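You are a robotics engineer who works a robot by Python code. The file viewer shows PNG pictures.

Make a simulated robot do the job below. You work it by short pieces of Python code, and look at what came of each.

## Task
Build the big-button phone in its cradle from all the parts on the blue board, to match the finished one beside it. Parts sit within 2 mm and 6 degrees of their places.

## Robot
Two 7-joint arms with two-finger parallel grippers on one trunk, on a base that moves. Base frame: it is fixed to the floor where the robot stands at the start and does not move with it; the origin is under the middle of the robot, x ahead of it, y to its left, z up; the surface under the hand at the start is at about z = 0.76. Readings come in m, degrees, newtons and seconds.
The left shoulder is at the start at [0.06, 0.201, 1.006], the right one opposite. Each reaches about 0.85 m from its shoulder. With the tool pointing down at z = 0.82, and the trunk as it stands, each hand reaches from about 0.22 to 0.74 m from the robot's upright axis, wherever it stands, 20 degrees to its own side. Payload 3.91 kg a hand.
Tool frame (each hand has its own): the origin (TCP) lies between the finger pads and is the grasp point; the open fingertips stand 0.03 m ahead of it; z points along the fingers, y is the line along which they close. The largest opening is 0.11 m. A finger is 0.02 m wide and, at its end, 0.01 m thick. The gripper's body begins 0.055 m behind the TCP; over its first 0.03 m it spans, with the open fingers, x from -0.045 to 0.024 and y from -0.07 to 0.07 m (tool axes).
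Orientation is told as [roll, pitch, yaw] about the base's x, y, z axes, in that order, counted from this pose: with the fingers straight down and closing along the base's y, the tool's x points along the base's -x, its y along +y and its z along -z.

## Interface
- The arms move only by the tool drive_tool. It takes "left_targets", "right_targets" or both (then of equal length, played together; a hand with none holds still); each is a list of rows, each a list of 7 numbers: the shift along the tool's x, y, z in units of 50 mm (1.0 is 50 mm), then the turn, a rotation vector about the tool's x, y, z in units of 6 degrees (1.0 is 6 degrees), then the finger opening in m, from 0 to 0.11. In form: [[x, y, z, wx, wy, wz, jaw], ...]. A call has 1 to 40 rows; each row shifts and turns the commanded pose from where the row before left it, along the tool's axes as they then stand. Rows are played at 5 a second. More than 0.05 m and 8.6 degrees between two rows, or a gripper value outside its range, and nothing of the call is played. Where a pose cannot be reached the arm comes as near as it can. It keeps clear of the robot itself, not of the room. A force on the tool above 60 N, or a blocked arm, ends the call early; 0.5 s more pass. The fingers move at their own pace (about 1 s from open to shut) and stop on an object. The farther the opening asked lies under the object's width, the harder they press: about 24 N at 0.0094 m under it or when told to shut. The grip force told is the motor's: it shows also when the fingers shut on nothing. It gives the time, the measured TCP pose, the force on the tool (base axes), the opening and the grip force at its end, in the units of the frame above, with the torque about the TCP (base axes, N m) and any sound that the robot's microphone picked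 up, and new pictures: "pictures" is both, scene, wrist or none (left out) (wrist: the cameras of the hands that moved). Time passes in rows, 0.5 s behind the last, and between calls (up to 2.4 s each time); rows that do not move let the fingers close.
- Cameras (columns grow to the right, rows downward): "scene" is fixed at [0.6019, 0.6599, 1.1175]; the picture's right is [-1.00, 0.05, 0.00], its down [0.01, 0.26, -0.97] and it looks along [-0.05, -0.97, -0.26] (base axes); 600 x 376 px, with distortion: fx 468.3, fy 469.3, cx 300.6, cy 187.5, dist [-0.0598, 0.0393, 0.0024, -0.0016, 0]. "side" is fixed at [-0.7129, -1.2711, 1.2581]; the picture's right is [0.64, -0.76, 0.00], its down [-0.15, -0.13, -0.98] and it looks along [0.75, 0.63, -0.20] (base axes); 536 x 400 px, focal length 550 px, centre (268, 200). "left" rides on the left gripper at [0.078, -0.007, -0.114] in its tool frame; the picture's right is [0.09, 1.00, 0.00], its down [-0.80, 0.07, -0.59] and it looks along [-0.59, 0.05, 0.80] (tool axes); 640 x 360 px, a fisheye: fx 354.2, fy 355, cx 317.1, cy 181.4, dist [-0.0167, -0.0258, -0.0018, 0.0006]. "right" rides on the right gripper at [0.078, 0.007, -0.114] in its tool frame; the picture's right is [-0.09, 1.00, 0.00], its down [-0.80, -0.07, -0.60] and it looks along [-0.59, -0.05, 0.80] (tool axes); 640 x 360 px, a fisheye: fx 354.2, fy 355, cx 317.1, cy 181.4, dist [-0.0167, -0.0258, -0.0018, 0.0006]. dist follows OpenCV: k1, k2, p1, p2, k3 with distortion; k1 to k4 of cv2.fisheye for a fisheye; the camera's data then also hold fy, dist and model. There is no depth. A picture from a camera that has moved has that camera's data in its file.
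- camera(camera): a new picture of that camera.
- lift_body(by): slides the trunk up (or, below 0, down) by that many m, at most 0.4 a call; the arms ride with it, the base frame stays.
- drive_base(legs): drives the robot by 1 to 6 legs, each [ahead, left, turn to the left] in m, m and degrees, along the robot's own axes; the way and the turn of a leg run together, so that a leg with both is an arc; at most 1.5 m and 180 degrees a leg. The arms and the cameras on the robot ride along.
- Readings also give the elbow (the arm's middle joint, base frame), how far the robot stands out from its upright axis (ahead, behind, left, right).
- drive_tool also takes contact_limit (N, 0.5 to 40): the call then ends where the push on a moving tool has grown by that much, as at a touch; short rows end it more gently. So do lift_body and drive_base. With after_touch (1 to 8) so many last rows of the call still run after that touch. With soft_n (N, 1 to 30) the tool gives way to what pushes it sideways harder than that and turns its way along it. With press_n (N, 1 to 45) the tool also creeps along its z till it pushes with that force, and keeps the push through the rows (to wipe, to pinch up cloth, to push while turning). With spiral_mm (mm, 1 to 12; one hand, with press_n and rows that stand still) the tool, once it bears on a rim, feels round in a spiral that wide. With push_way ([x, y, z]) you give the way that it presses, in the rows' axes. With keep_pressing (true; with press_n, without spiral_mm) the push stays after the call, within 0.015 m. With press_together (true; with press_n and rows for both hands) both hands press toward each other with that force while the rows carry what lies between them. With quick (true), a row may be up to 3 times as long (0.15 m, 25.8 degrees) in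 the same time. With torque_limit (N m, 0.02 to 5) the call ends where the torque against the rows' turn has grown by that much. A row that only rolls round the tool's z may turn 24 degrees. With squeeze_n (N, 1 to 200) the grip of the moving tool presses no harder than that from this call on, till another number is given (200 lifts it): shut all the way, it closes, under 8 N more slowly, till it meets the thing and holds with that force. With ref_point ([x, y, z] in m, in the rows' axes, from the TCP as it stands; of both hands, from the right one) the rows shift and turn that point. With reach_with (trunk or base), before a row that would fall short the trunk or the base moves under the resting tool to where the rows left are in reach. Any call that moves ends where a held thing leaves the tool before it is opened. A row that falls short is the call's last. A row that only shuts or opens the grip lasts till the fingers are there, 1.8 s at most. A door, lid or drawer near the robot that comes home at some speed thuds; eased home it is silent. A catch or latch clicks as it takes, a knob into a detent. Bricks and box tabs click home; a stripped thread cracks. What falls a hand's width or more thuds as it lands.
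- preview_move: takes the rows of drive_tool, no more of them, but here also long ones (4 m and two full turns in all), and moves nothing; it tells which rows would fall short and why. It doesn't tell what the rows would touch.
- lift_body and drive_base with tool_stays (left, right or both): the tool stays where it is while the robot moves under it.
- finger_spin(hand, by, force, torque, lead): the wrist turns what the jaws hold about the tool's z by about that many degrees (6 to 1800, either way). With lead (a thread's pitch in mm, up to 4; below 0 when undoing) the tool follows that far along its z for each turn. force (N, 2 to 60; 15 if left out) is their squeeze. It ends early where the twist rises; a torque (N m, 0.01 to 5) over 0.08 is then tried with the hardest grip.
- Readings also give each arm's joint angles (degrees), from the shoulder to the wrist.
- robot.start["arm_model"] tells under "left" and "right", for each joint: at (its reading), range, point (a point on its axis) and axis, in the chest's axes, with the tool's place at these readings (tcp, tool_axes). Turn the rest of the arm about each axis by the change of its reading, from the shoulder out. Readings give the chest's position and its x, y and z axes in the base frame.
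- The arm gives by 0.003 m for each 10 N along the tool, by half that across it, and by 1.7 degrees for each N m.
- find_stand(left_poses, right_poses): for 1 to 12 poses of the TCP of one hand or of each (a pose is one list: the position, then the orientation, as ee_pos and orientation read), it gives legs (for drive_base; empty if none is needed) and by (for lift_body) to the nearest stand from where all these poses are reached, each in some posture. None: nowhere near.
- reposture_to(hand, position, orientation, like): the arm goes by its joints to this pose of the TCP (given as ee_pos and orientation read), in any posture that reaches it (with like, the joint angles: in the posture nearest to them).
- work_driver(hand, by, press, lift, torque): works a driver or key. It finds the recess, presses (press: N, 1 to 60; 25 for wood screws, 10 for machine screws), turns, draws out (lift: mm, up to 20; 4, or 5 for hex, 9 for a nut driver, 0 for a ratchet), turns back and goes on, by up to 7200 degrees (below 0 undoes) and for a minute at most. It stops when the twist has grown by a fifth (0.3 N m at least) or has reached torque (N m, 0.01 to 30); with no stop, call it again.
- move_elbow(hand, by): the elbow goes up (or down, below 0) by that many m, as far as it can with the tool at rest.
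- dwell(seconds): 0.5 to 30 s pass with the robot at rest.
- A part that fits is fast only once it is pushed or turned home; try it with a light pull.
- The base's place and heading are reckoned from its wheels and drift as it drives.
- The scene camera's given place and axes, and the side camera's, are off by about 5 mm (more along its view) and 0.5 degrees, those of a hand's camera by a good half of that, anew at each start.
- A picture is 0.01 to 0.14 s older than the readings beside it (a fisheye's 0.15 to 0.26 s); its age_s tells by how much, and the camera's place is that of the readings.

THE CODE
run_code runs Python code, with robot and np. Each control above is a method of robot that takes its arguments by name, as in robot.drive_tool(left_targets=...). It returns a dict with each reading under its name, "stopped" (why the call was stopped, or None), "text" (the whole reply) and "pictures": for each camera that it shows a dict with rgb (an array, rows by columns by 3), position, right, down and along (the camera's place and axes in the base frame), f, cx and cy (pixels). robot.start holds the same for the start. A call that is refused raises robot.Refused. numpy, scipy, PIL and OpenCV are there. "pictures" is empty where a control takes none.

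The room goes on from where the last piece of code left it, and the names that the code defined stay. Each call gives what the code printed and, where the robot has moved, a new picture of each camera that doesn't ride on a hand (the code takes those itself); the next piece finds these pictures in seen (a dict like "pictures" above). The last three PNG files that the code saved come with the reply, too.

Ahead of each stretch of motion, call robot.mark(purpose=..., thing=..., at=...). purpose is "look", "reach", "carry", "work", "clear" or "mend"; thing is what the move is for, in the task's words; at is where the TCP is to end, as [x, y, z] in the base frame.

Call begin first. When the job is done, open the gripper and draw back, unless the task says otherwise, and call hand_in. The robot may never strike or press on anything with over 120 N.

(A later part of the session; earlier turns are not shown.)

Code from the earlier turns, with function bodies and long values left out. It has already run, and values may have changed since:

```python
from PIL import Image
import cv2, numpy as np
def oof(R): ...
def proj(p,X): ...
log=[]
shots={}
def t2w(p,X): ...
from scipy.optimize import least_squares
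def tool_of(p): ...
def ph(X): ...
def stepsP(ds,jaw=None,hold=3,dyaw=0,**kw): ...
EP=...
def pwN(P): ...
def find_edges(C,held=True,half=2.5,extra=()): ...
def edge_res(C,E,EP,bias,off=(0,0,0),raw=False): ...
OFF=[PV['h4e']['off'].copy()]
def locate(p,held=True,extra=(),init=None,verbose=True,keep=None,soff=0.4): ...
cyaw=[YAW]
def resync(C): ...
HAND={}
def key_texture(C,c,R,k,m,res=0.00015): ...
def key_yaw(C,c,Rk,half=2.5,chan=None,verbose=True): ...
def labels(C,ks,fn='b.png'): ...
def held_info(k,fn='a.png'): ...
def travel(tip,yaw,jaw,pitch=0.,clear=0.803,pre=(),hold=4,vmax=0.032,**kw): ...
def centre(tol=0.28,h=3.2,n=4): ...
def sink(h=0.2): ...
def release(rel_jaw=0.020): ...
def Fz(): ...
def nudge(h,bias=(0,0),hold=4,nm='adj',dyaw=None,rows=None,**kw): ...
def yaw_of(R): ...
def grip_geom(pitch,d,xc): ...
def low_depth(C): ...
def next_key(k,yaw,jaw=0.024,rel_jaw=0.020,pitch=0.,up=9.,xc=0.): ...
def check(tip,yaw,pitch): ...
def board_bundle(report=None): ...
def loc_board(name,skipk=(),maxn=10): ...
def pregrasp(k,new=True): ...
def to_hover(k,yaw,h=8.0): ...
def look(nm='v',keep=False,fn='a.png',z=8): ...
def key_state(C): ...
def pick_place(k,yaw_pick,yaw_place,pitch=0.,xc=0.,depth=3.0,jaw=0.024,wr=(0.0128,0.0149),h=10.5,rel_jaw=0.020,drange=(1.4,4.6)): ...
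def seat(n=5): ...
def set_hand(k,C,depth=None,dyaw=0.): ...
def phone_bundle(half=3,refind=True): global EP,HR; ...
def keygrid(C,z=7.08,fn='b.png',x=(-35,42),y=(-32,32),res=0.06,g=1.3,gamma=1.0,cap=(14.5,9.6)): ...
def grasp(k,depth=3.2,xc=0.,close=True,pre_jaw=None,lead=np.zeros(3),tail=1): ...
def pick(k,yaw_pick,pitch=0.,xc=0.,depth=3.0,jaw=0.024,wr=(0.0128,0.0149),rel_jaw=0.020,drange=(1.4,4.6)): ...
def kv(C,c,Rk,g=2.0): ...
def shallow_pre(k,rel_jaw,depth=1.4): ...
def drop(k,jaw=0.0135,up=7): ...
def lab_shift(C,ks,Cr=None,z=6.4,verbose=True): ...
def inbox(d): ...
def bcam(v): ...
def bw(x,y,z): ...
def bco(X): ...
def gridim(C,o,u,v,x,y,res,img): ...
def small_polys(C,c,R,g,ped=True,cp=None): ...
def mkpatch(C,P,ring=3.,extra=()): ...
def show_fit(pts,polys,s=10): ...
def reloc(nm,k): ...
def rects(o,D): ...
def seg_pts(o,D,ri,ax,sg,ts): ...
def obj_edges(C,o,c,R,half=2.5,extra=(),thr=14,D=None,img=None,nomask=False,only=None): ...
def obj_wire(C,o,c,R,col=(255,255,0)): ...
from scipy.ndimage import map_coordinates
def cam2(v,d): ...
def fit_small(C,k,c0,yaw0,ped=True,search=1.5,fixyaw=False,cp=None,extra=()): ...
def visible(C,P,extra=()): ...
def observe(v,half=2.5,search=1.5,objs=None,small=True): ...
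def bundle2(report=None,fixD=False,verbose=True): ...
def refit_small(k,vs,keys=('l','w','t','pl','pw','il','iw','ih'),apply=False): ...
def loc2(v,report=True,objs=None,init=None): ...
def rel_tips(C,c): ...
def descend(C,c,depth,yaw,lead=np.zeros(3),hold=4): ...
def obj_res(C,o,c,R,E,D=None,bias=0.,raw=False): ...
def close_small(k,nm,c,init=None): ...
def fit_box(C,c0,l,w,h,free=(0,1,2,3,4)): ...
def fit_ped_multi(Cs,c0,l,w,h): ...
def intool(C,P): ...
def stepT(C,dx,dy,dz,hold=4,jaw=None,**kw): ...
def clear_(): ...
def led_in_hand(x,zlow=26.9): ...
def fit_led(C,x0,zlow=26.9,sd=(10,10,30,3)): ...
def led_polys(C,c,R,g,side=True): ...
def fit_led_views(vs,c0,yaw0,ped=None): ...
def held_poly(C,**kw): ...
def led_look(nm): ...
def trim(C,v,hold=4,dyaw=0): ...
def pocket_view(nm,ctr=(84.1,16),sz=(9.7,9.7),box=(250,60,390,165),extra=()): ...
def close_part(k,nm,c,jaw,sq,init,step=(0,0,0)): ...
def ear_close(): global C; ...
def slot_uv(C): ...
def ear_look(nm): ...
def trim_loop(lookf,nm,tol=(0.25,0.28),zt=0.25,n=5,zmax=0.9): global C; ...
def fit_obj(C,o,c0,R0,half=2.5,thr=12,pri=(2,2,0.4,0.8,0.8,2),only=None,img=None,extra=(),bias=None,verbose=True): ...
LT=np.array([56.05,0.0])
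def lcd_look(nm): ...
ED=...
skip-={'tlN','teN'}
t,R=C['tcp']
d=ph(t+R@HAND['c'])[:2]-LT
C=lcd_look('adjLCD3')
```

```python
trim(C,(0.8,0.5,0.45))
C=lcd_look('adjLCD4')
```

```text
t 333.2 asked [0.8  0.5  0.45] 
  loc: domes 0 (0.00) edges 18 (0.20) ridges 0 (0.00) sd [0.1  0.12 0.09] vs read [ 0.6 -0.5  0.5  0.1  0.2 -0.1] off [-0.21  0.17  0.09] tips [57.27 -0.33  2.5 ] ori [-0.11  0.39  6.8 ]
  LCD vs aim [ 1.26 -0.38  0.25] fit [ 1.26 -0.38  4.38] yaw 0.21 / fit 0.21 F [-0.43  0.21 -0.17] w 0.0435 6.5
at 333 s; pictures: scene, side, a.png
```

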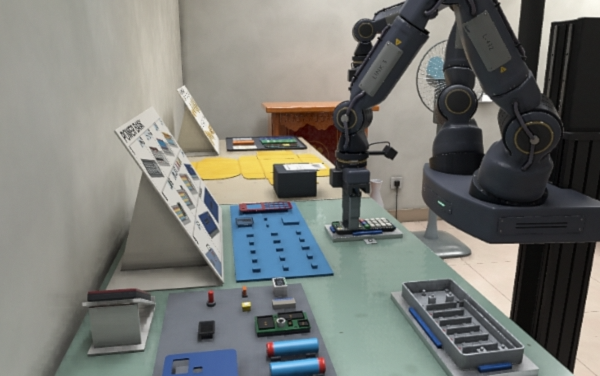

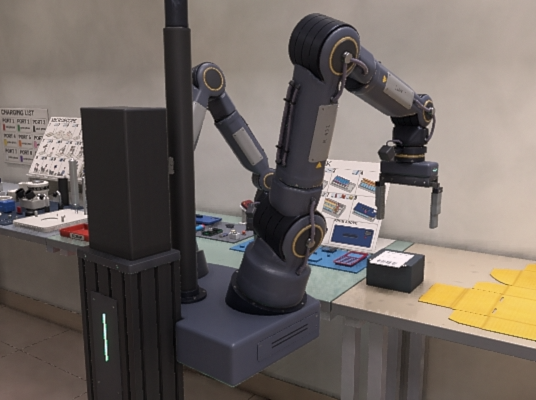

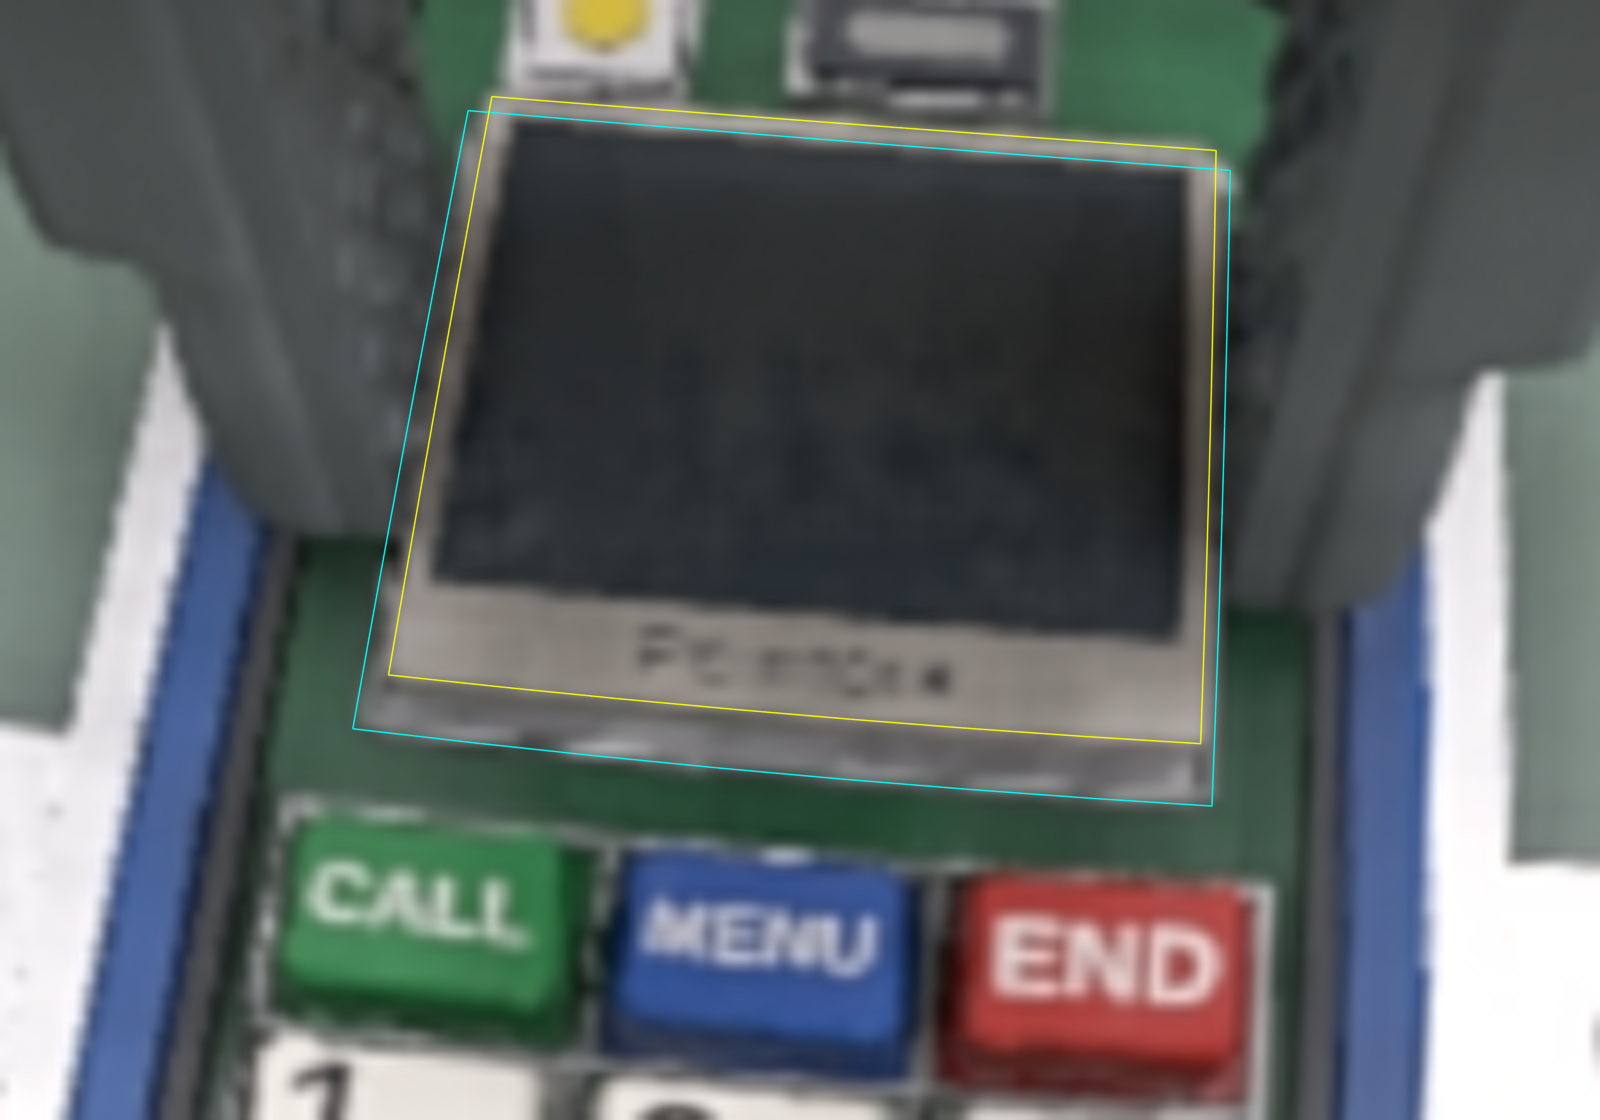

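```python
sv=OFF[0].copy()
nm=['hovLCD','adjLCD1','adjLCD2','adjLCD3','adjLCD4']; ask=[(-0.81,-1.91,-4),(-0.65,-0.66,-1.5),(0.99,0.26,-0.5),(0.8,0.5,0.45)]
T=[];A=[];B=[]
for v in nm:
    Cx=locate(shots[v],verbose=False); tip=ph(t2w(Cx,[0,0,.03])[0]); t1,R1_=tool_of(shots[v]); t2,R2_=shots[v]['tcp']
    tcp=ph(Cx['tcp'][0])
    T.append(tip); A.append(ph(t1)-tcp); B.append(ph(t2)-tcp); print(v,tip.round(2),'camread-true',A[-1].round(2),'read-true',B[-1].round(2),'ori read',oof(R2_).round(2),'cam',oof(R1_).round(2),'true',oof(Cx['tcp'][1]).round(2),OFF[0].round(2))
for i in range(4): print('err',(T[i+1]-T[i]-ask[i]).round(2))
OFF[0]=sv
print(log[-1])
```

```text
hovLCD [56.95  1.91  8.51] camread-true [ 0.6   1.33 -0.24] read-true [0.86 1.22 0.39] ori read [-0.2  0.1  6.4] cam [-0.33  0.07  6.31] true [-0.1   0.3   6.21] [-0.46  0.19  0.02]
adjLCD1 [56.63  0.71  4.86] camread-true [-0.96  1.94 -0.12] read-true [-0.09  0.35  0.04] ori read [-0.2  0.1  6.4] cam [-0.17  0.04  6.37] true [-0.1   0.36  6.33] [-0.42  0.28  0.11]
adjLCD2 [54.87 -0.29  3.36] camread-true [-0.94  0.11 -0.42] read-true [-0.36  0.6  -1.16] ori read [-0.1  0.2  7. ] cam [-0.14  0.11  6.83] true [-0.06  0.24  6.75] [-0.65  0.4   0.03]
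adjLCD3 [55.13 -0.52  2.17] camread-true [0.55 0.42 0.23] read-true [-0.1   0.17 -2.07] ori read [-0.1  0.3  6.8] cam [-0.18  0.14  6.87] true [-0.03  0.26  6.7 ] [-0.43  0.41  0.01]
adjLCD4 [57.27 -0.33  2.5 ] camread-true [-0.08  1.03 -0.55] read-true [-1.07  0.21 -0.4 ] ori read [-0.2  0.2  6.9] cam [-0.25  0.16  6.83] true [-0.11  0.39  6.8 ] [-0.21  0.17  0.09]
err [0.49 0.71 0.35]
err [-1.12 -0.34 -0.  ]
err [-0.73 -0.48 -0.69]
err [ 1.34 -0.31 -0.11]
clock: 333.2
left_ee_pos: [0.4407, -0.3002, 0.811]
left_orientation: [-0.2, 0.2, 6.9]
left_contact_force: [0.1, 0.2, -0.9]
left_mean force: [-0.43, 0.21, -0.17]
left_torque: [0.02, 0.01, -0.02]
left_width: 0.0435
left_grip_force: 6.5
left_joint angles: [-16.6, 38.1, -10.4, 114.1, -24.4, 33.7, 36.3]
left_elbow: [0.2883, -0.2094, 1.2753]
right_ee_pos: [0.3353, -0.7725, 1.0126]
right_orientation: [0.1, 0.1, -0.4]
right_contact_force: [0.2, -0.5, -0.6]
right_mean force: [0.17, 0.04, 0.22]
right_torque: [-0.01, 0.03, 0.01]
right_width: 0.1103
right_grip_force: 0.0
right_joint angles: [13.4, -8.2, 3.4, 115.8, -20.5, 70.0, -3.3]
right_elbow: [0.0382, -0.755, 1.325]
left joints allow a turn about the tool's z of: [240.0, -210.0]
trunk travel left (down, up): [-0.449, 0.141]
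robot x, y, heading: [0.0331, -0.4462, -0.2]
stands out: [0.468, 0.287, 0.296, 0.393]
chest position: [0.0309, -0.4479, 1.0054]
chest axes: [[1.0, -0.0047, -0.0013], [0.0047, 1.0, 0.0004], [0.0013, -0.0004, 1.0]]
at 333 s; pictures: none, as the robot has not moved
```

```python
HIST=[]
def creadd(C,nm): return ph(tool_of(shots[nm])[0])-ph(C['tcp'][0])
def lstep(v,nm,prev,look,dyaw=0):
    C0=HAND['last']; a=creadd(C0,prev); t0=ph(t2w(C0,[0,0,.03])[0]); trim(C0,v,dyaw=dyaw); C1=look(nm); e=ph(t2w(C1,[0,0,.03])[0])-t0-np.array(v)
    HIST.append((a,e)); print('  before camread-true',a.round(2),'step err',e.round(2),'now',creadd(C1,nm).round(2)); return C1
C=lstep((-1.25,0.32,0.15),'adjLCD5','adjLCD4',lcd_look,dyaw=-0.15)
```

```text
t 334.3 asked [-1.25  0.32  0.15] 
  loc: domes 0 (0.00) edges 18 (0.26) ridges 0 (0.00) sd [0.16 0.13 0.1 ] vs read [ 0.5 -0.8  0.6  0.1  0.1 -0.1] off [-0.44  0.61  0.  ] tips [55.44 -0.57  2.71] ori [-0.1   0.28  6.71]
  LCD vs aim [-0.57 -0.62  0.46] fit [-0.57 -0.62  4.58] yaw 0.12 / fit 0.12 F [ 0.17  0.25 -0.02] w 0.0435 6.8
  before camread-true [-0.08  1.03 -0.55] step err [-0.58 -0.57  0.06] now [-1.08  0.44 -0.41]
at 334 s; pictures: scene, side, a.png
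```

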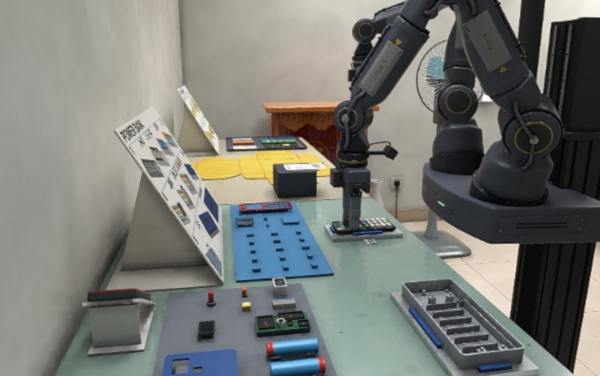

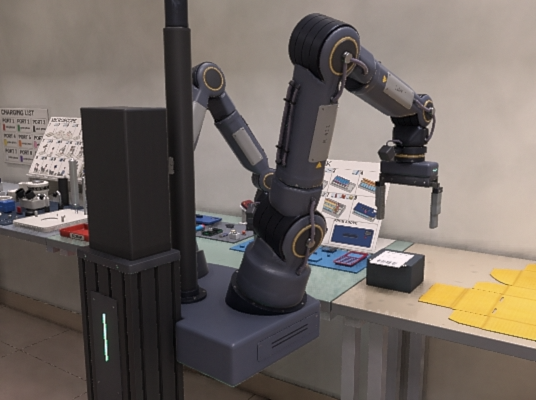

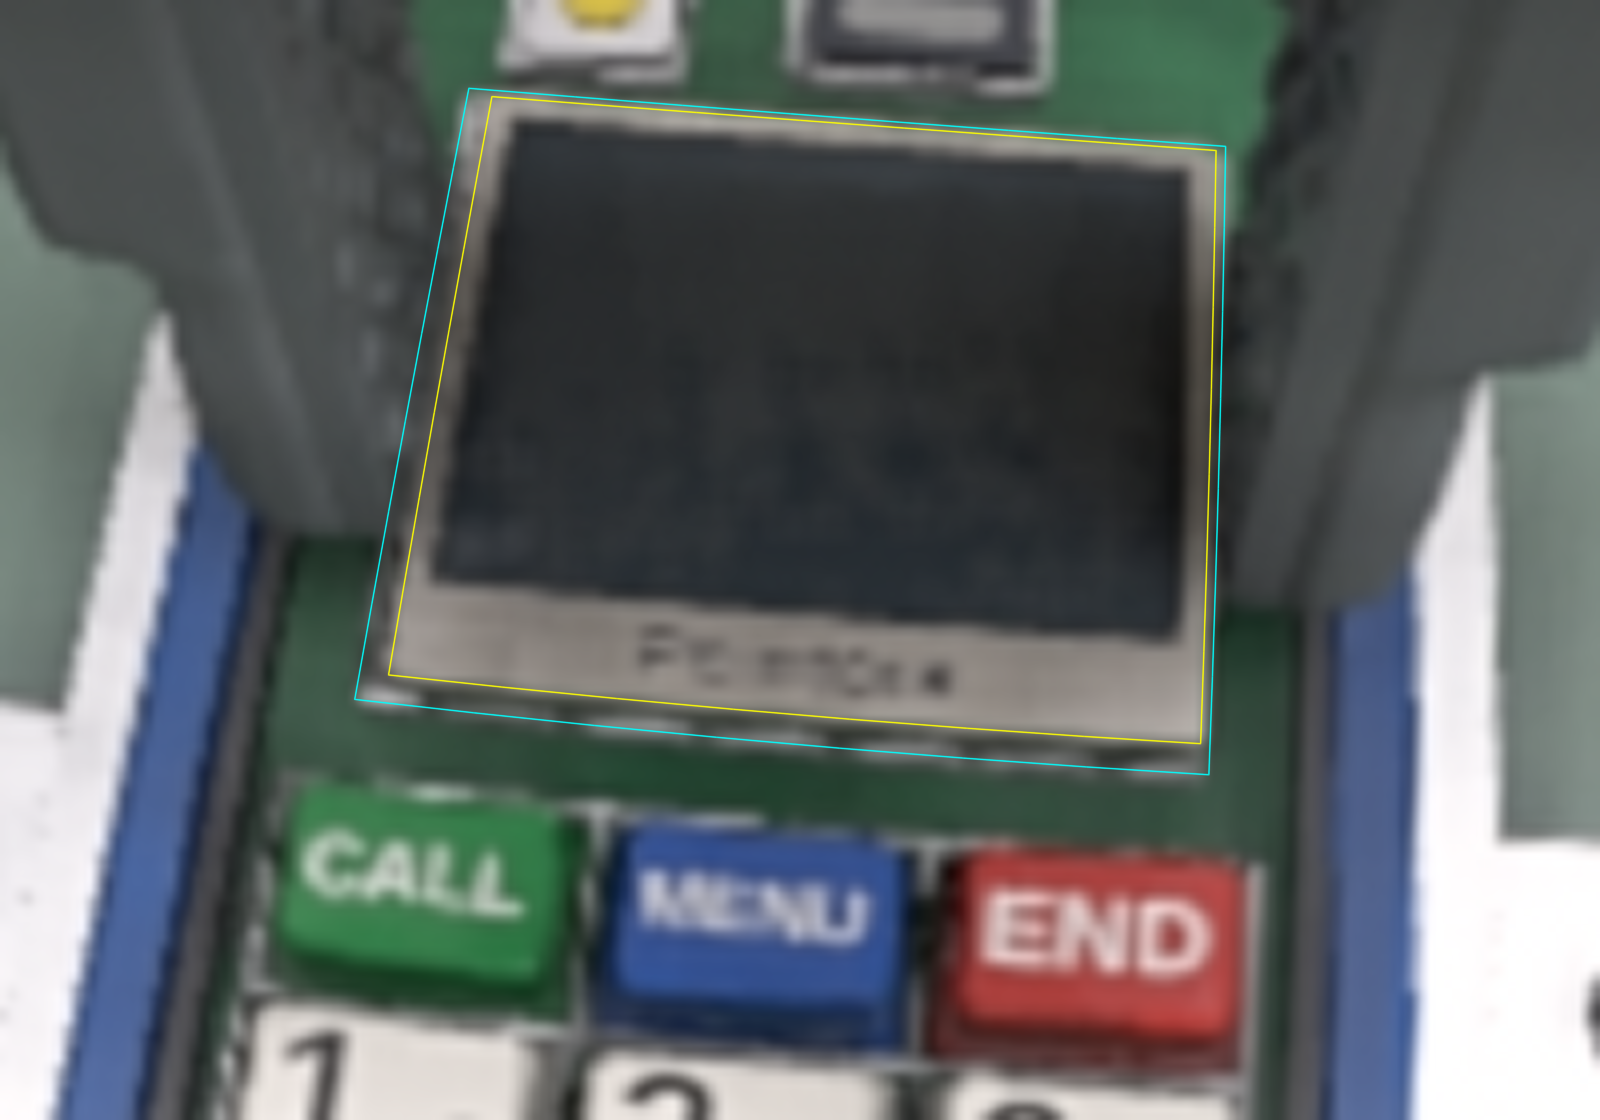

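```python
C=lstep((0.8,0.95,0.0),'adjLCD6','adjLCD5',lcd_look)
```

```text
t 335.4 asked [0.8  0.95 0.  ] 
  loc: domes 0 (0.00) edges 19 (0.26) ridges 0 (0.00) sd [0.1  0.1  0.09] vs read [ 0.9 -0.2  0.8  0.1  0.2 -0. ] off [-0.26  0.62  0.08] tips [56.8   0.05  2.14] ori [-0.09  0.36  6.78]
  LCD vs aim [ 0.79 -0.   -0.11] fit [ 0.79 -0.    4.02] yaw 0.19 / fit 0.19 F [-0.15  0.    0.43] w 0.0435 6.5
  before camread-true [-1.08  0.44 -0.41] step err [ 0.56 -0.33 -0.56] now [-1.52 -1.06  0.12]
at 335 s; pictures: scene, side, a.png
```

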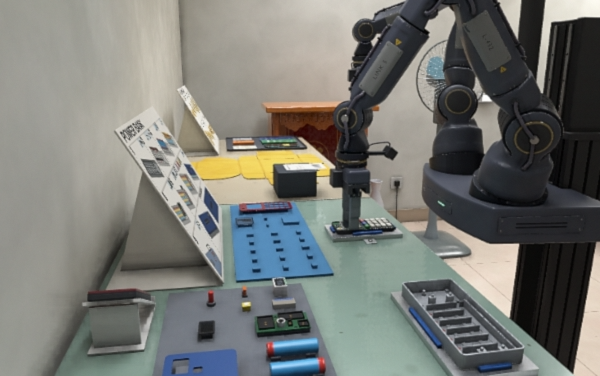

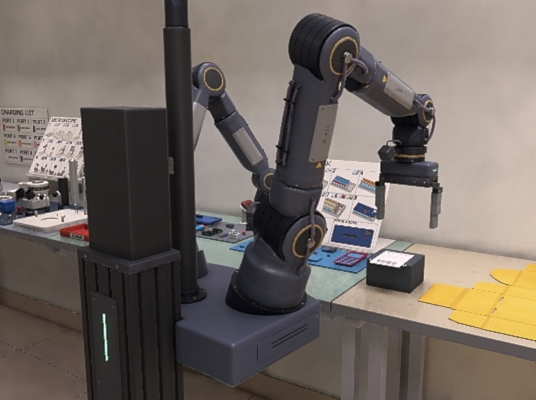

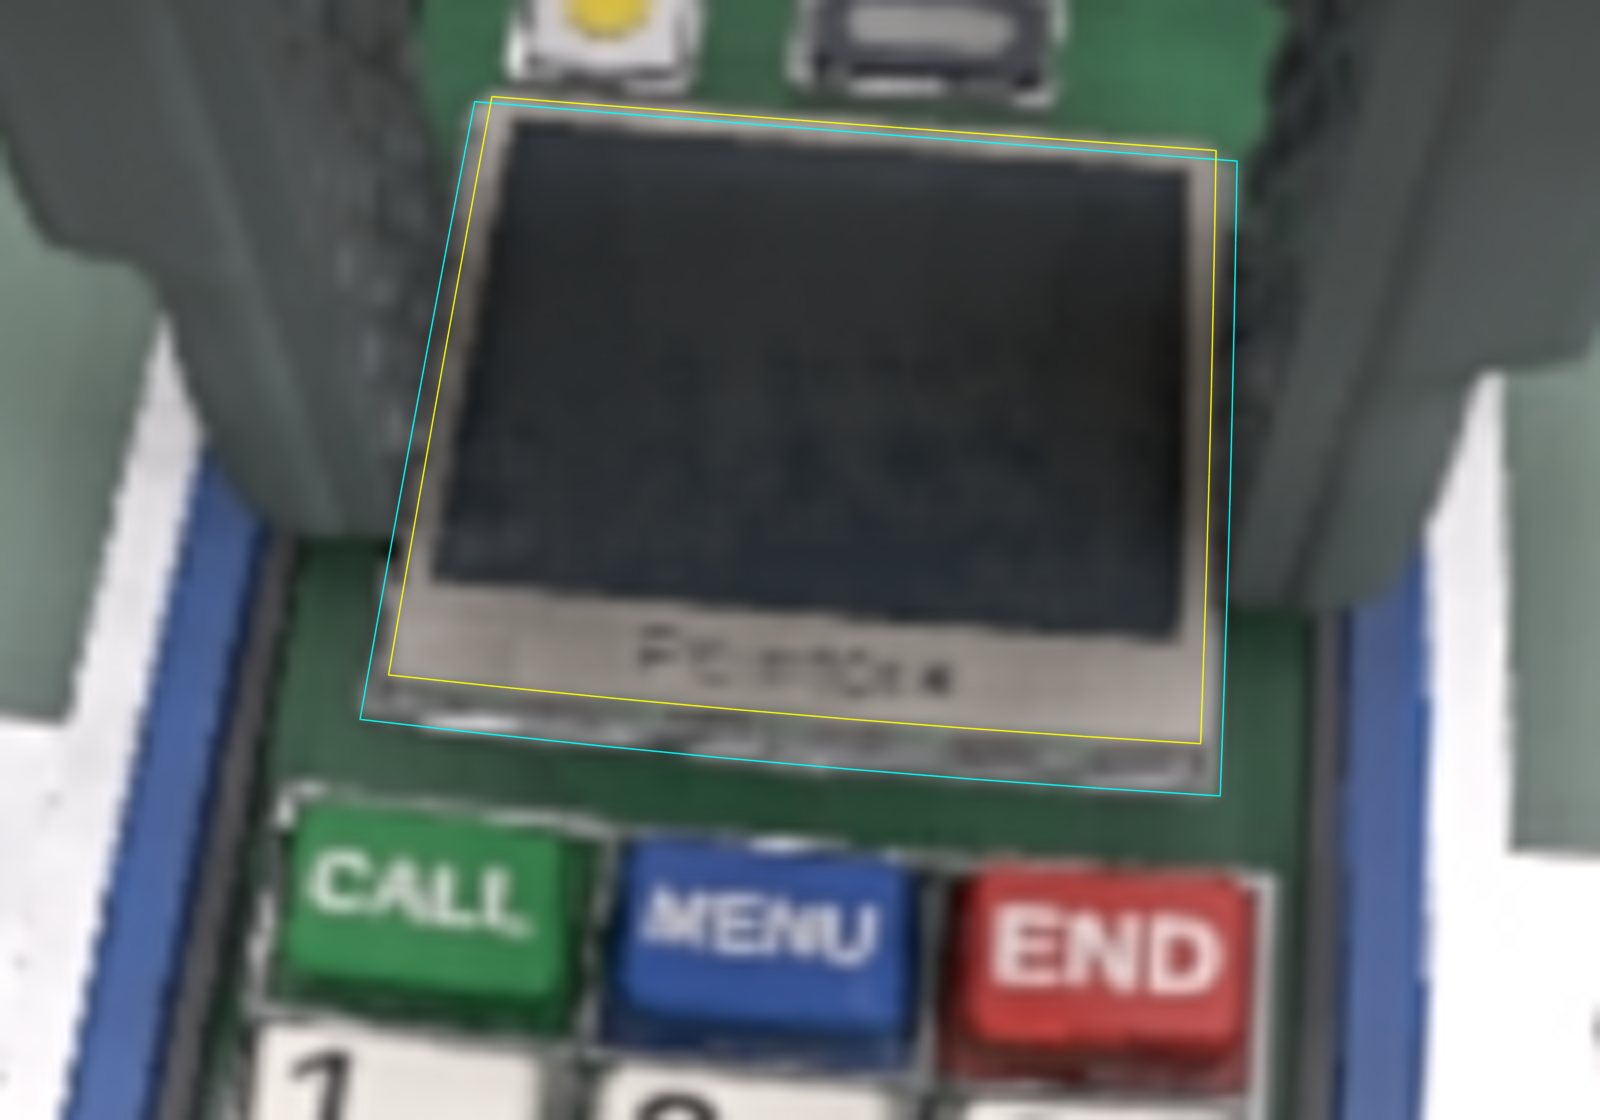

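```python
def plot(curves,xs,fn='a.png',W=1500,H=600,ymax=255):
    im=np.full((H,W,3),255,np.uint8); cols=[(200,0,0),(0,150,0),(0,0,220),(0,0,0),(200,120,0),(160,0,160),(0,160,160)]
    X=lambda x:(x-xs[0])/(xs[-1]-xs[0])*(W-1)
    for a in np.arange(np.ceil(xs[0]),xs[-1]):
        cv2.line(im,(int(X(a)),0),(int(X(a)),H),(215,215,215),1); cv2.putText(im,'%d'%a,(int(X(a))+2,H-5),0,0.5,(0,0,0),1)
    for i,(n,v) in enumerate(curves):
        cv2.polylines(im,[np.c_[X(xs),H-np.array(v)/ymax*H].astype(np.int32)],False,cols[i%7],2,cv2.LINE_AA); cv2.putText(im,n,(10,20+20*i),0,0.6,cols[i%7],2)
    if fn: Image.fromarray(im).save(fn)
    return im
def prof(C,ax,xs,ts,z,ch=0):
    A,B=np.meshgrid(xs,ts,indexing='ij'); P=np.zeros((A.size,3)); P[:,ax]=A.ravel(); P[:,1-ax]=B.ravel(); P[:,2]=z
    uv=proj(C,pwN(P)); return map_coordinates(C['f32'][...,ch],[uv[:,1],uv[:,0]],order=3).reshape(A.shape).mean(1)
sv=OFF[0].copy(); CS={}
for v in ['hovLCD','adjLCD1','adjLCD3','adjLCD4','adjLCD5','adjLCD6']: CS[v]=locate(shots[v],verbose=False)
OFF[0]=sv
xs=np.arange(29,44,0.05); xf=np.arange(70,92,0.05)
a=plot([(v,prof(CS[v],0,xs,np.arange(-20,20,0.5),2.25)) for v in CS],xs,None)
b=plot([(v,prof(CS[v],0,xf,np.r_[np.arange(-10,2,0.5)],2.25)) for v in CS],xf,None)
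Image.fromarray(np.vstack([a,b])).save('a.png')
print([v for v in shots if v.startswith(('hov','adj')) and abs(oof(shots[v]['tcp'][1])[2]-6.5)<3])
```

```text
['hov6_1', 'adj_2', 'adj_4', 'adj_5', 'hov*_6', 'adj_7', 'adj_8', 'adj_9', 'adj_10', 'adj_11', 'hov#_12', 'adj_13', 'adj_14', 'adj_15', 'adj_16', 'adj_20', 'adj_21', 'hov9_22', 'hov9_23', 'adj_24', 'adj_25', 'adj_26', 'adj_27', 'hov3_28', 'adj_29', 'adj_30', 'adj_31', 'hovEND_32', 'adj_33', 'adj_34', 'adj_35', 'adj_36', 'hov1_37', 'adj_38', 'adj_39', 'hov7_53', 'adj_54', 'adj_55', 'hovLCD', 'adjLCD1', 'adjLCD2', 'adjLCD3', 'adjLCD4', 'adjLCD5', 'adjLCD6']
at 335 s; pictures: a.png
```

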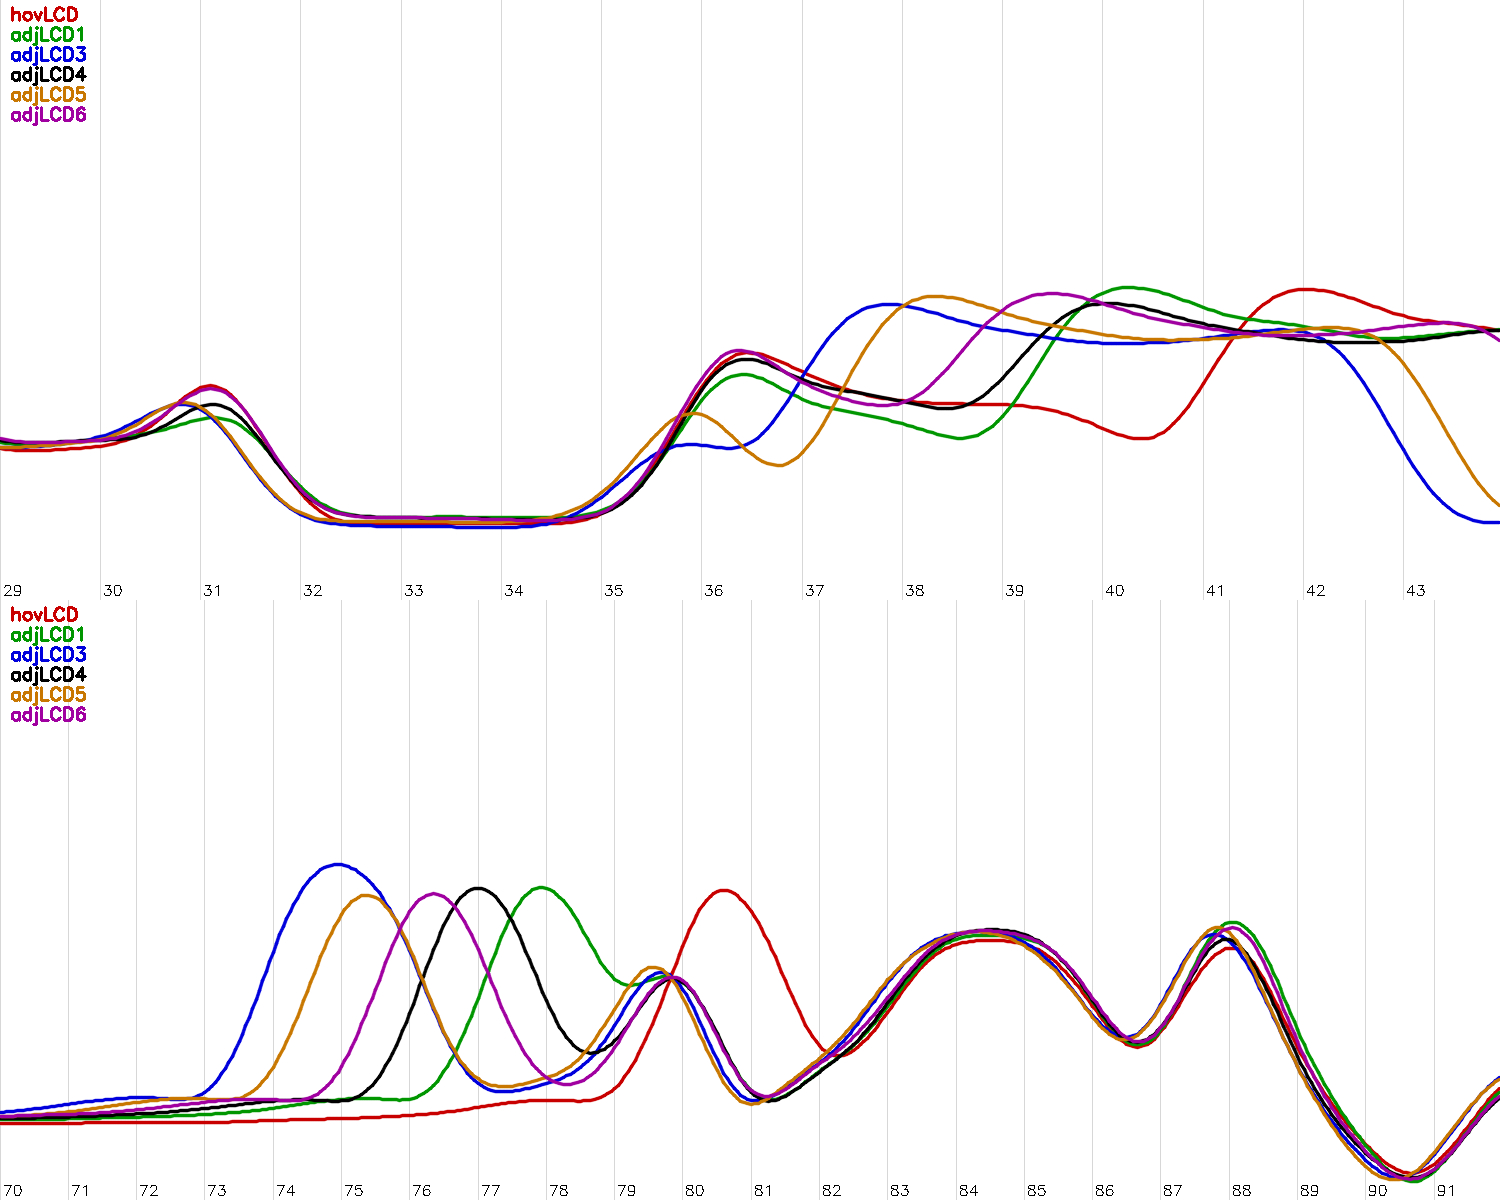

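```python
far=['tlF','teF','tlN','teN']; EP0=dict(EP); acc={k:[] for k in far}
skip|=set(far)
for v in ['hovLCD','adjLCD1','adjLCD4','adjLCD6']:
    Cx=locate(shots[v],verbose=True); skip-=set(far); E=find_edges(Cx,True,2.5); skip|=set(far)
    for e,T_,U,N in E:
        if e[0] in far:
            f=lambda a:edge_res(Cx,[(e,T_,U,N)],dict(EP,**{e[0]:a[0]}),0.0,OFF[0],True)[0]
            acc[e[0]].append(least_squares(f,[EP[e[0]]]).x[0])
print({k:(EP[k],np.round(v,2)) for k,v in acc.items()})
skip-=set(far)
for k,v in acc.items():
    if v: EP[k]=float(np.mean(v))
for v in ['adjLCD3','adjLCD4','adjLCD5','adjLCD6']: C=locate(shots[v])
HAND['last']=C
```

```text
loc: domes 0 (0.00) edges 13 (0.16) ridges 0 (0.00) sd [0.12 0.42 0.1 ] vs read [-0.6 -0.8 -0.   0.1  0.1 -0.1] off [-0.29  0.64  0.09] tips [57.04  2.44  8.55] ori [-0.16  0.16  6.27]
  loc: domes 0 (0.00) edges 17 (0.16) ridges 0 (0.00) sd [0.1  0.11 0.1 ] vs read [ 0.7 -1.   0.1  0.   0.1 -0.1] off [-0.25  0.3   0.11] tips [56.73  0.73  4.92] ori [-0.12  0.2   6.32]
  loc: domes 0 (0.00) edges 16 (0.14) ridges 0 (0.00) sd [0.1  0.12 0.1 ] vs read [ 0.7 -0.5  0.5  0.1  0.1 -0. ] off [-0.07  0.12  0.14] tips [57.35 -0.34  2.56] ori [-0.14  0.26  6.84]
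  loc: domes 0 (0.00) edges 17 (0.22) ridges 0 (0.00) sd [0.09 0.11 0.09] vs read [ 1.  -0.2  0.8  0.1  0.   0.1] off [-0.08  0.52  0.17] tips [56.9  -0.01  2.21] ori [-0.11  0.24  6.87]
{'tlF': (89.9, array([89.95, 90.02, 89.98, 90.02])), 'teF': (88.6, array([89.14, 89.21, 89.07, 89.16])), 'tlN': (78.3, array([], dtype=float64)), 'teN': (79.6, array([], dtype=float64))}
  loc: domes 0 (0.00) edges 18 (0.19) ridges 0 (0.00) sd [0.14 0.11 0.1 ] vs read [ 0.2 -0.3  0.9  0.1  0.1 -0. ] off [-0.11  0.27  0.13] tips [55.46 -0.59  2.16] ori [-0.06  0.27  6.81]
  loc: domes 0 (0.00) edges 18 (0.13) ridges 0 (0.00) sd [0.09 0.12 0.09] vs read [ 0.7 -0.5  0.5  0.1  0.1 -0. ] off [-0.07  0.1   0.16] tips [57.35 -0.35  2.56] ori [-0.15  0.26  6.86]
  loc: domes 0 (0.00) edges 19 (0.23) ridges 0 (0.00) sd [0.1  0.11 0.09] vs read [ 1.  -0.8  0.5  0.1  0.1  0. ] off [-0.01  0.52  0.13] tips [55.9  -0.6   2.69] ori [-0.11  0.33  6.84]
  loc: domes 0 (0.00) edges 19 (0.21) ridges 0 (0.00) sd [0.09 0.11 0.09] vs read [ 1.  -0.2  0.8  0.1  0.   0.1] off [-0.11  0.54  0.15] tips [56.88  0.01  2.2 ] ori [-0.12  0.26  6.86]
at 335 s; pictures: none, as the robot has not moved
```

```python
C=lstep((-0.7,0.3,0.3),'adjLCD7','adjLCD6',lcd_look,dyaw=-0.15)
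```

```text
t 336.5 asked [-0.7  0.3  0.3] 
  loc: domes 0 (0.00) edges 18 (0.21) ridges 0 (0.00) sd [0.1  0.11 0.09] vs read [ 0.5 -0.7  0.4  0.1  0.1 -0.1] off [-0.1   0.62  0.11] tips [56.83  0.81  2.62] ori [-0.13  0.27  6.8 ]
  LCD vs aim [0.82 0.75 0.37] fit [0.82 0.75 4.49] yaw 0.21 / fit 0.21 F [-0.17  0.16  0.16] w 0.0435 7.0
  before camread-true [-1.55 -1.03  0.07] step err [0.64 0.5  0.12] now [ 0.03  0.2  -0.21]
at 337 s; pictures: scene, side, a.png
```

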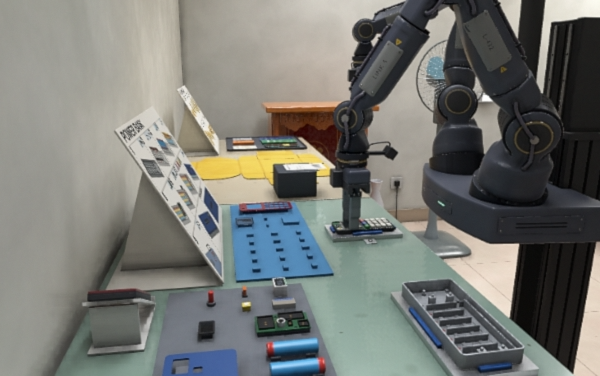

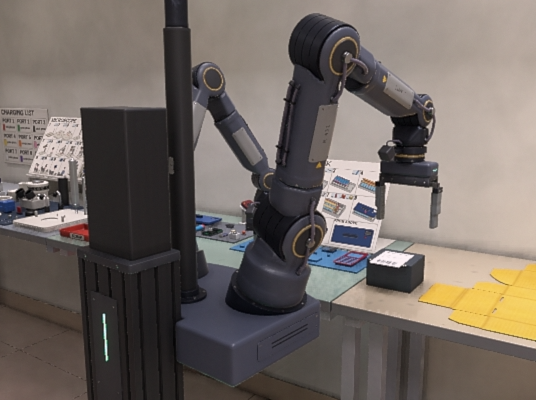

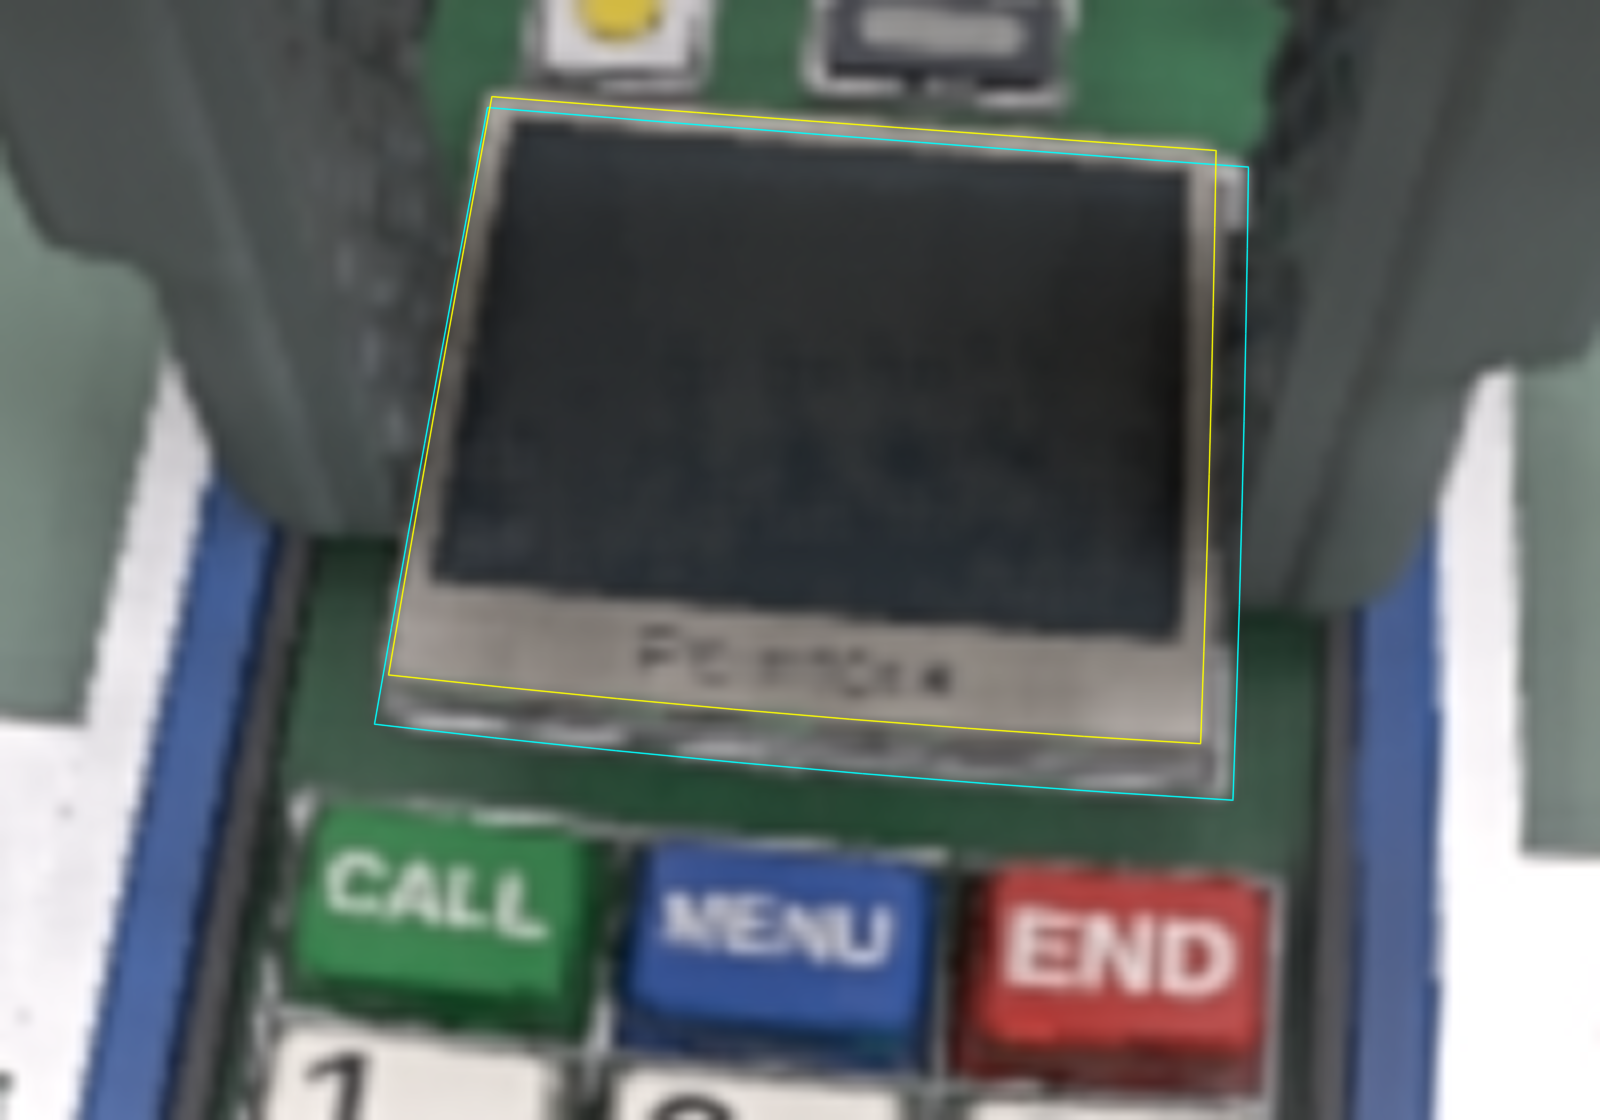

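```python
def tloop(look,nm,prev,tol=(0.28,0.28),zt=0.3,n=4,zmax=0.9,g=0.9):
    global C
    for i in range(n):
        d=HAND['d']; F=Fz()
        if abs(d[0])<tol[0] and abs(d[1])<tol[1] and d[2]<zmax: return True
        dy=-HAND['ye']*0.8 if abs(HAND['ye'])>0.25 else 0
        C=lstep((-g*d[0],-g*d[1],(zt-d[2])*0.8+max(F[2]-0.3,0)*0.3),nm+str(i),prev,look,dyaw=dy); prev=nm+str(i)
        if np.abs(HAND['d'][:2]).max()>1.6 or np.linalg.norm(Fz())>8: return False
    d=HAND['d']; return abs(d[0])<tol[0] and abs(d[1])<tol[1] and d[2]<zmax
print(tloop(lcd_look,'trLCD','adjLCD7',n=3))
```

```text
t 337.6 asked [-0.74 -0.68 -0.05] 
  loc: domes 0 (0.00) edges 18 (0.18) ridges 0 (0.00) sd [0.15 0.1  0.1 ] vs read [-0.4 -0.1 -0.1  0.   0.1  0. ] off [-0.2   0.37  0.16] tips [55.67  0.25  2.2 ] ori [-0.13  0.27  6.87]
  LCD vs aim [-0.33  0.2  -0.05] fit [-0.33  0.2   4.08] yaw 0.28 / fit 0.28 F [-0.57 -0.29  0.1 ] w 0.0435 6.7
  before camread-true [ 0.03  0.2  -0.21] step err [-0.42  0.12 -0.36] now [ 1.43 -0.15 -0.21]
t 338.7 asked [ 0.3  -0.18  0.28] 
  loc: domes 0 (0.00) edges 17 (0.14) ridges 0 (0.00) sd [0.14 0.11 0.1 ] vs read [ 0.4 -0.3  0.5  0.   0.   0. ] off [-0.21  0.41  0.13] tips [55.47 -0.16  2.17] ori [-0.06  0.33  6.36]
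  LCD vs aim [-0.53 -0.21 -0.08] fit [-0.53 -0.21  4.05] yaw -0.23 / fit -0.23 F [0.08 0.15 0.1 ] w 0.0435 7.5
  before camread-true [ 1.43 -0.15 -0.21] step err [-0.5  -0.23 -0.31] now [ 0.06  0.36 -1.37]
t 339.8 asked [0.48 0.19 0.3 ] 
  loc: domes 0 (0.00) edges 19 (0.28) ridges 0 (0.00) sd [0.09 0.11 0.09] vs read [ 0.7 -0.6  1.2  0.   0.1  0. ] off [-0.09  0.6   0.17] tips [56.31 -0.36  2.54] ori [-0.08  0.36  6.4 ]
  LCD vs aim [ 0.31 -0.41  0.29] fit [ 0.31 -0.41  4.42] yaw -0.19 / fit -0.19 F [ 0.09  0.3  -0.15] w 0.0435 6.8
  before camread-true [ 0.06  0.36 -1.37] step err [ 0.36 -0.39  0.07] now [-0.74  0.93 -0.75]
False
at 340 s; pictures: scene, side, a.png
```

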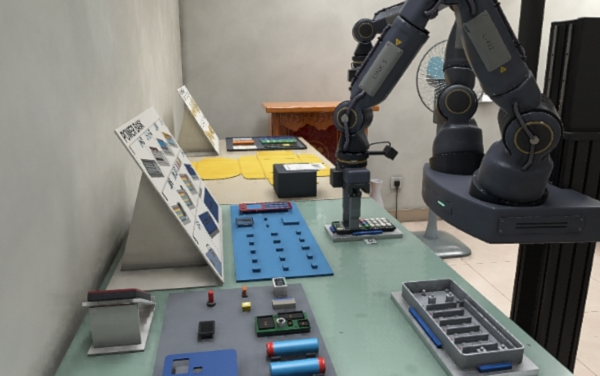

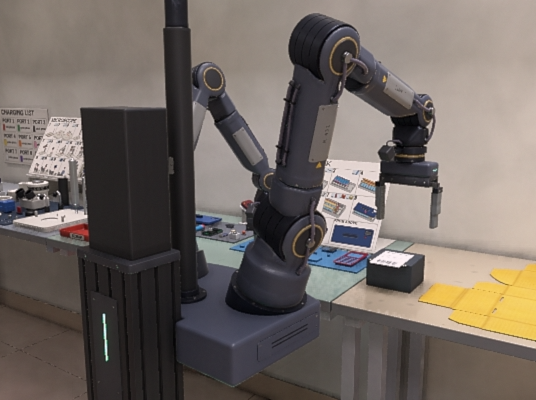

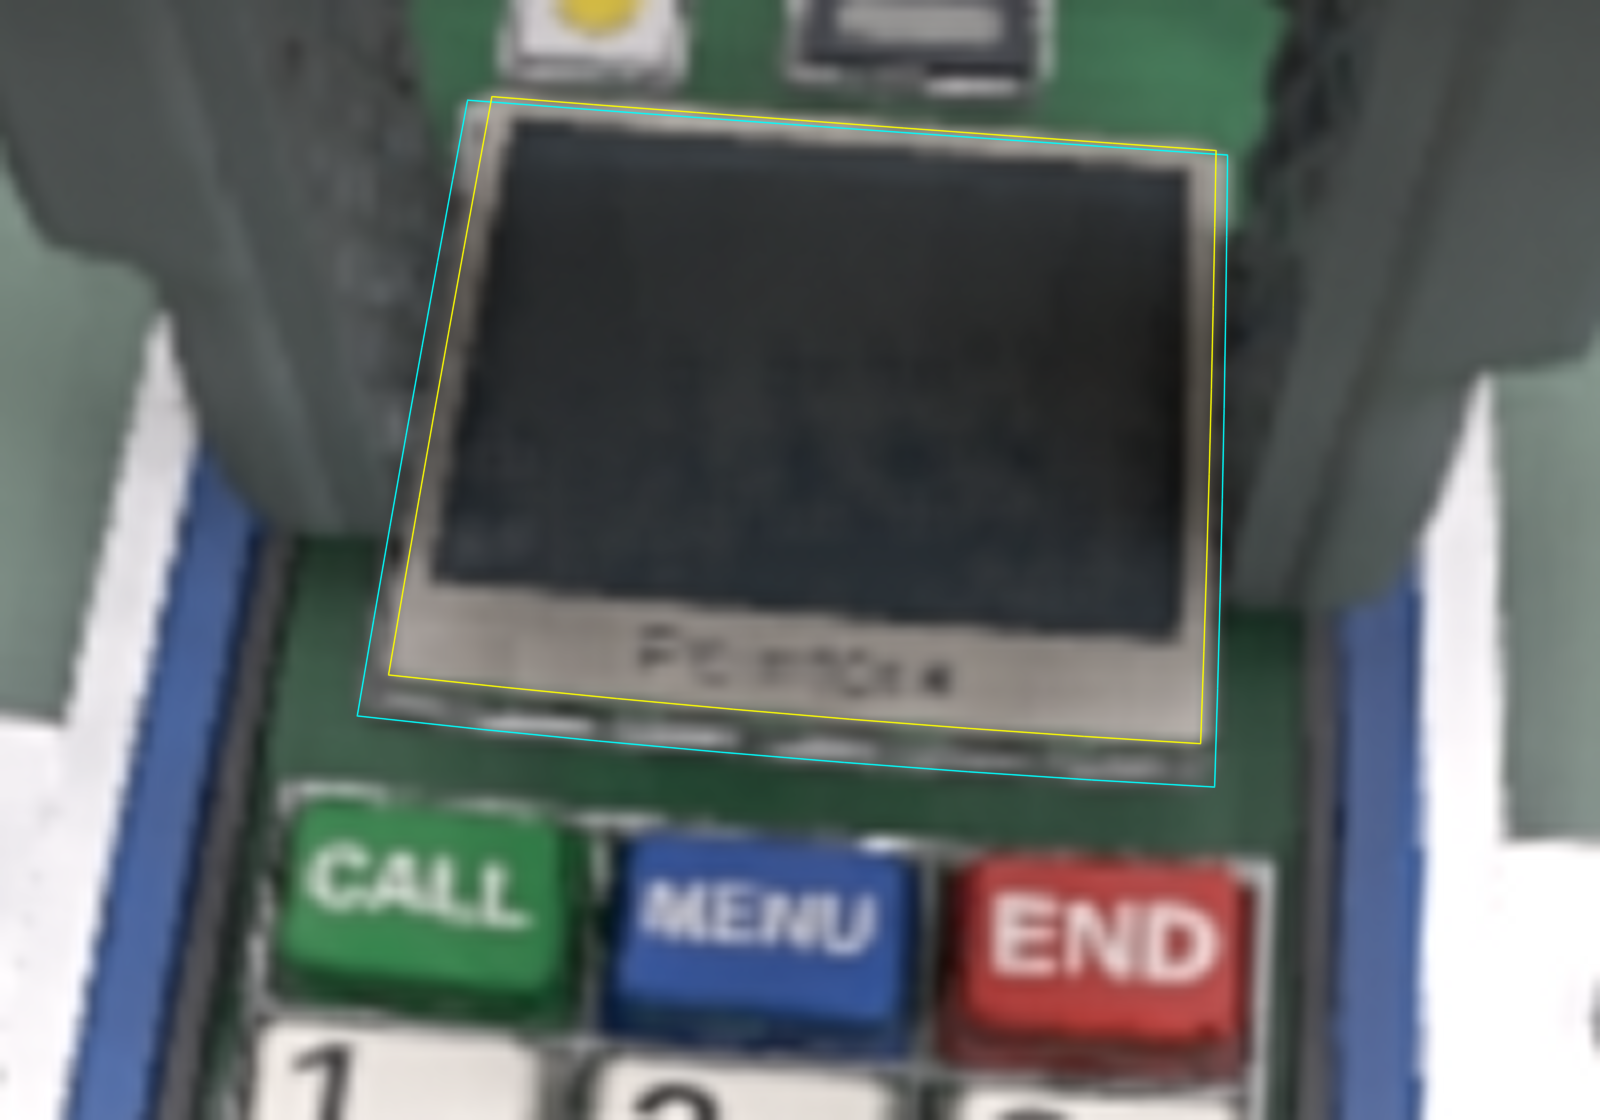

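```python
_loc=locate
def settle(v,nm,look,up=0.3,down=1.3,dyaw=0):
    C0=HAND['last']; t0=ph(t2w(C0,[0,0,.03])[0]); resync(C0); cyaw[0]+=dyaw
    r=stepsP([(v[0],v[1],up),(0,0,0),(0,0,-down)],hold=4,quiet=True,dyaw=dyaw); C1=look(nm); e=ph(t2w(C1,[0,0,.03])[0])-t0
    print('  t',r['clock'],'asked',np.round(v,2),'got',e.round(2)); return C1
C=settle((-0.28,0.5),'stLCD0',lcd_look,up=0.1,down=1.3)
```

```text
loc: domes 0 (0.00) edges 18 (0.15) ridges 0 (0.00) sd [0.14 0.11 0.09] vs read [ 0.2 -0.9  1.1  0.1  0.  -0. ] off [0.   0.43 0.15] tips [55.38  0.57  2.24] ori [-0.06  0.33  6.37]
  LCD vs aim [-0.62  0.51 -0.01] fit [-0.62  0.51  4.12] yaw -0.22 / fit -0.22 F [0.27 0.09 0.24] w 0.0435 7.5
  t 341.3 asked [-0.28  0.5 ] got [-0.93  0.93 -0.3 ]
at 341 s; pictures: scene, side, a.png
```

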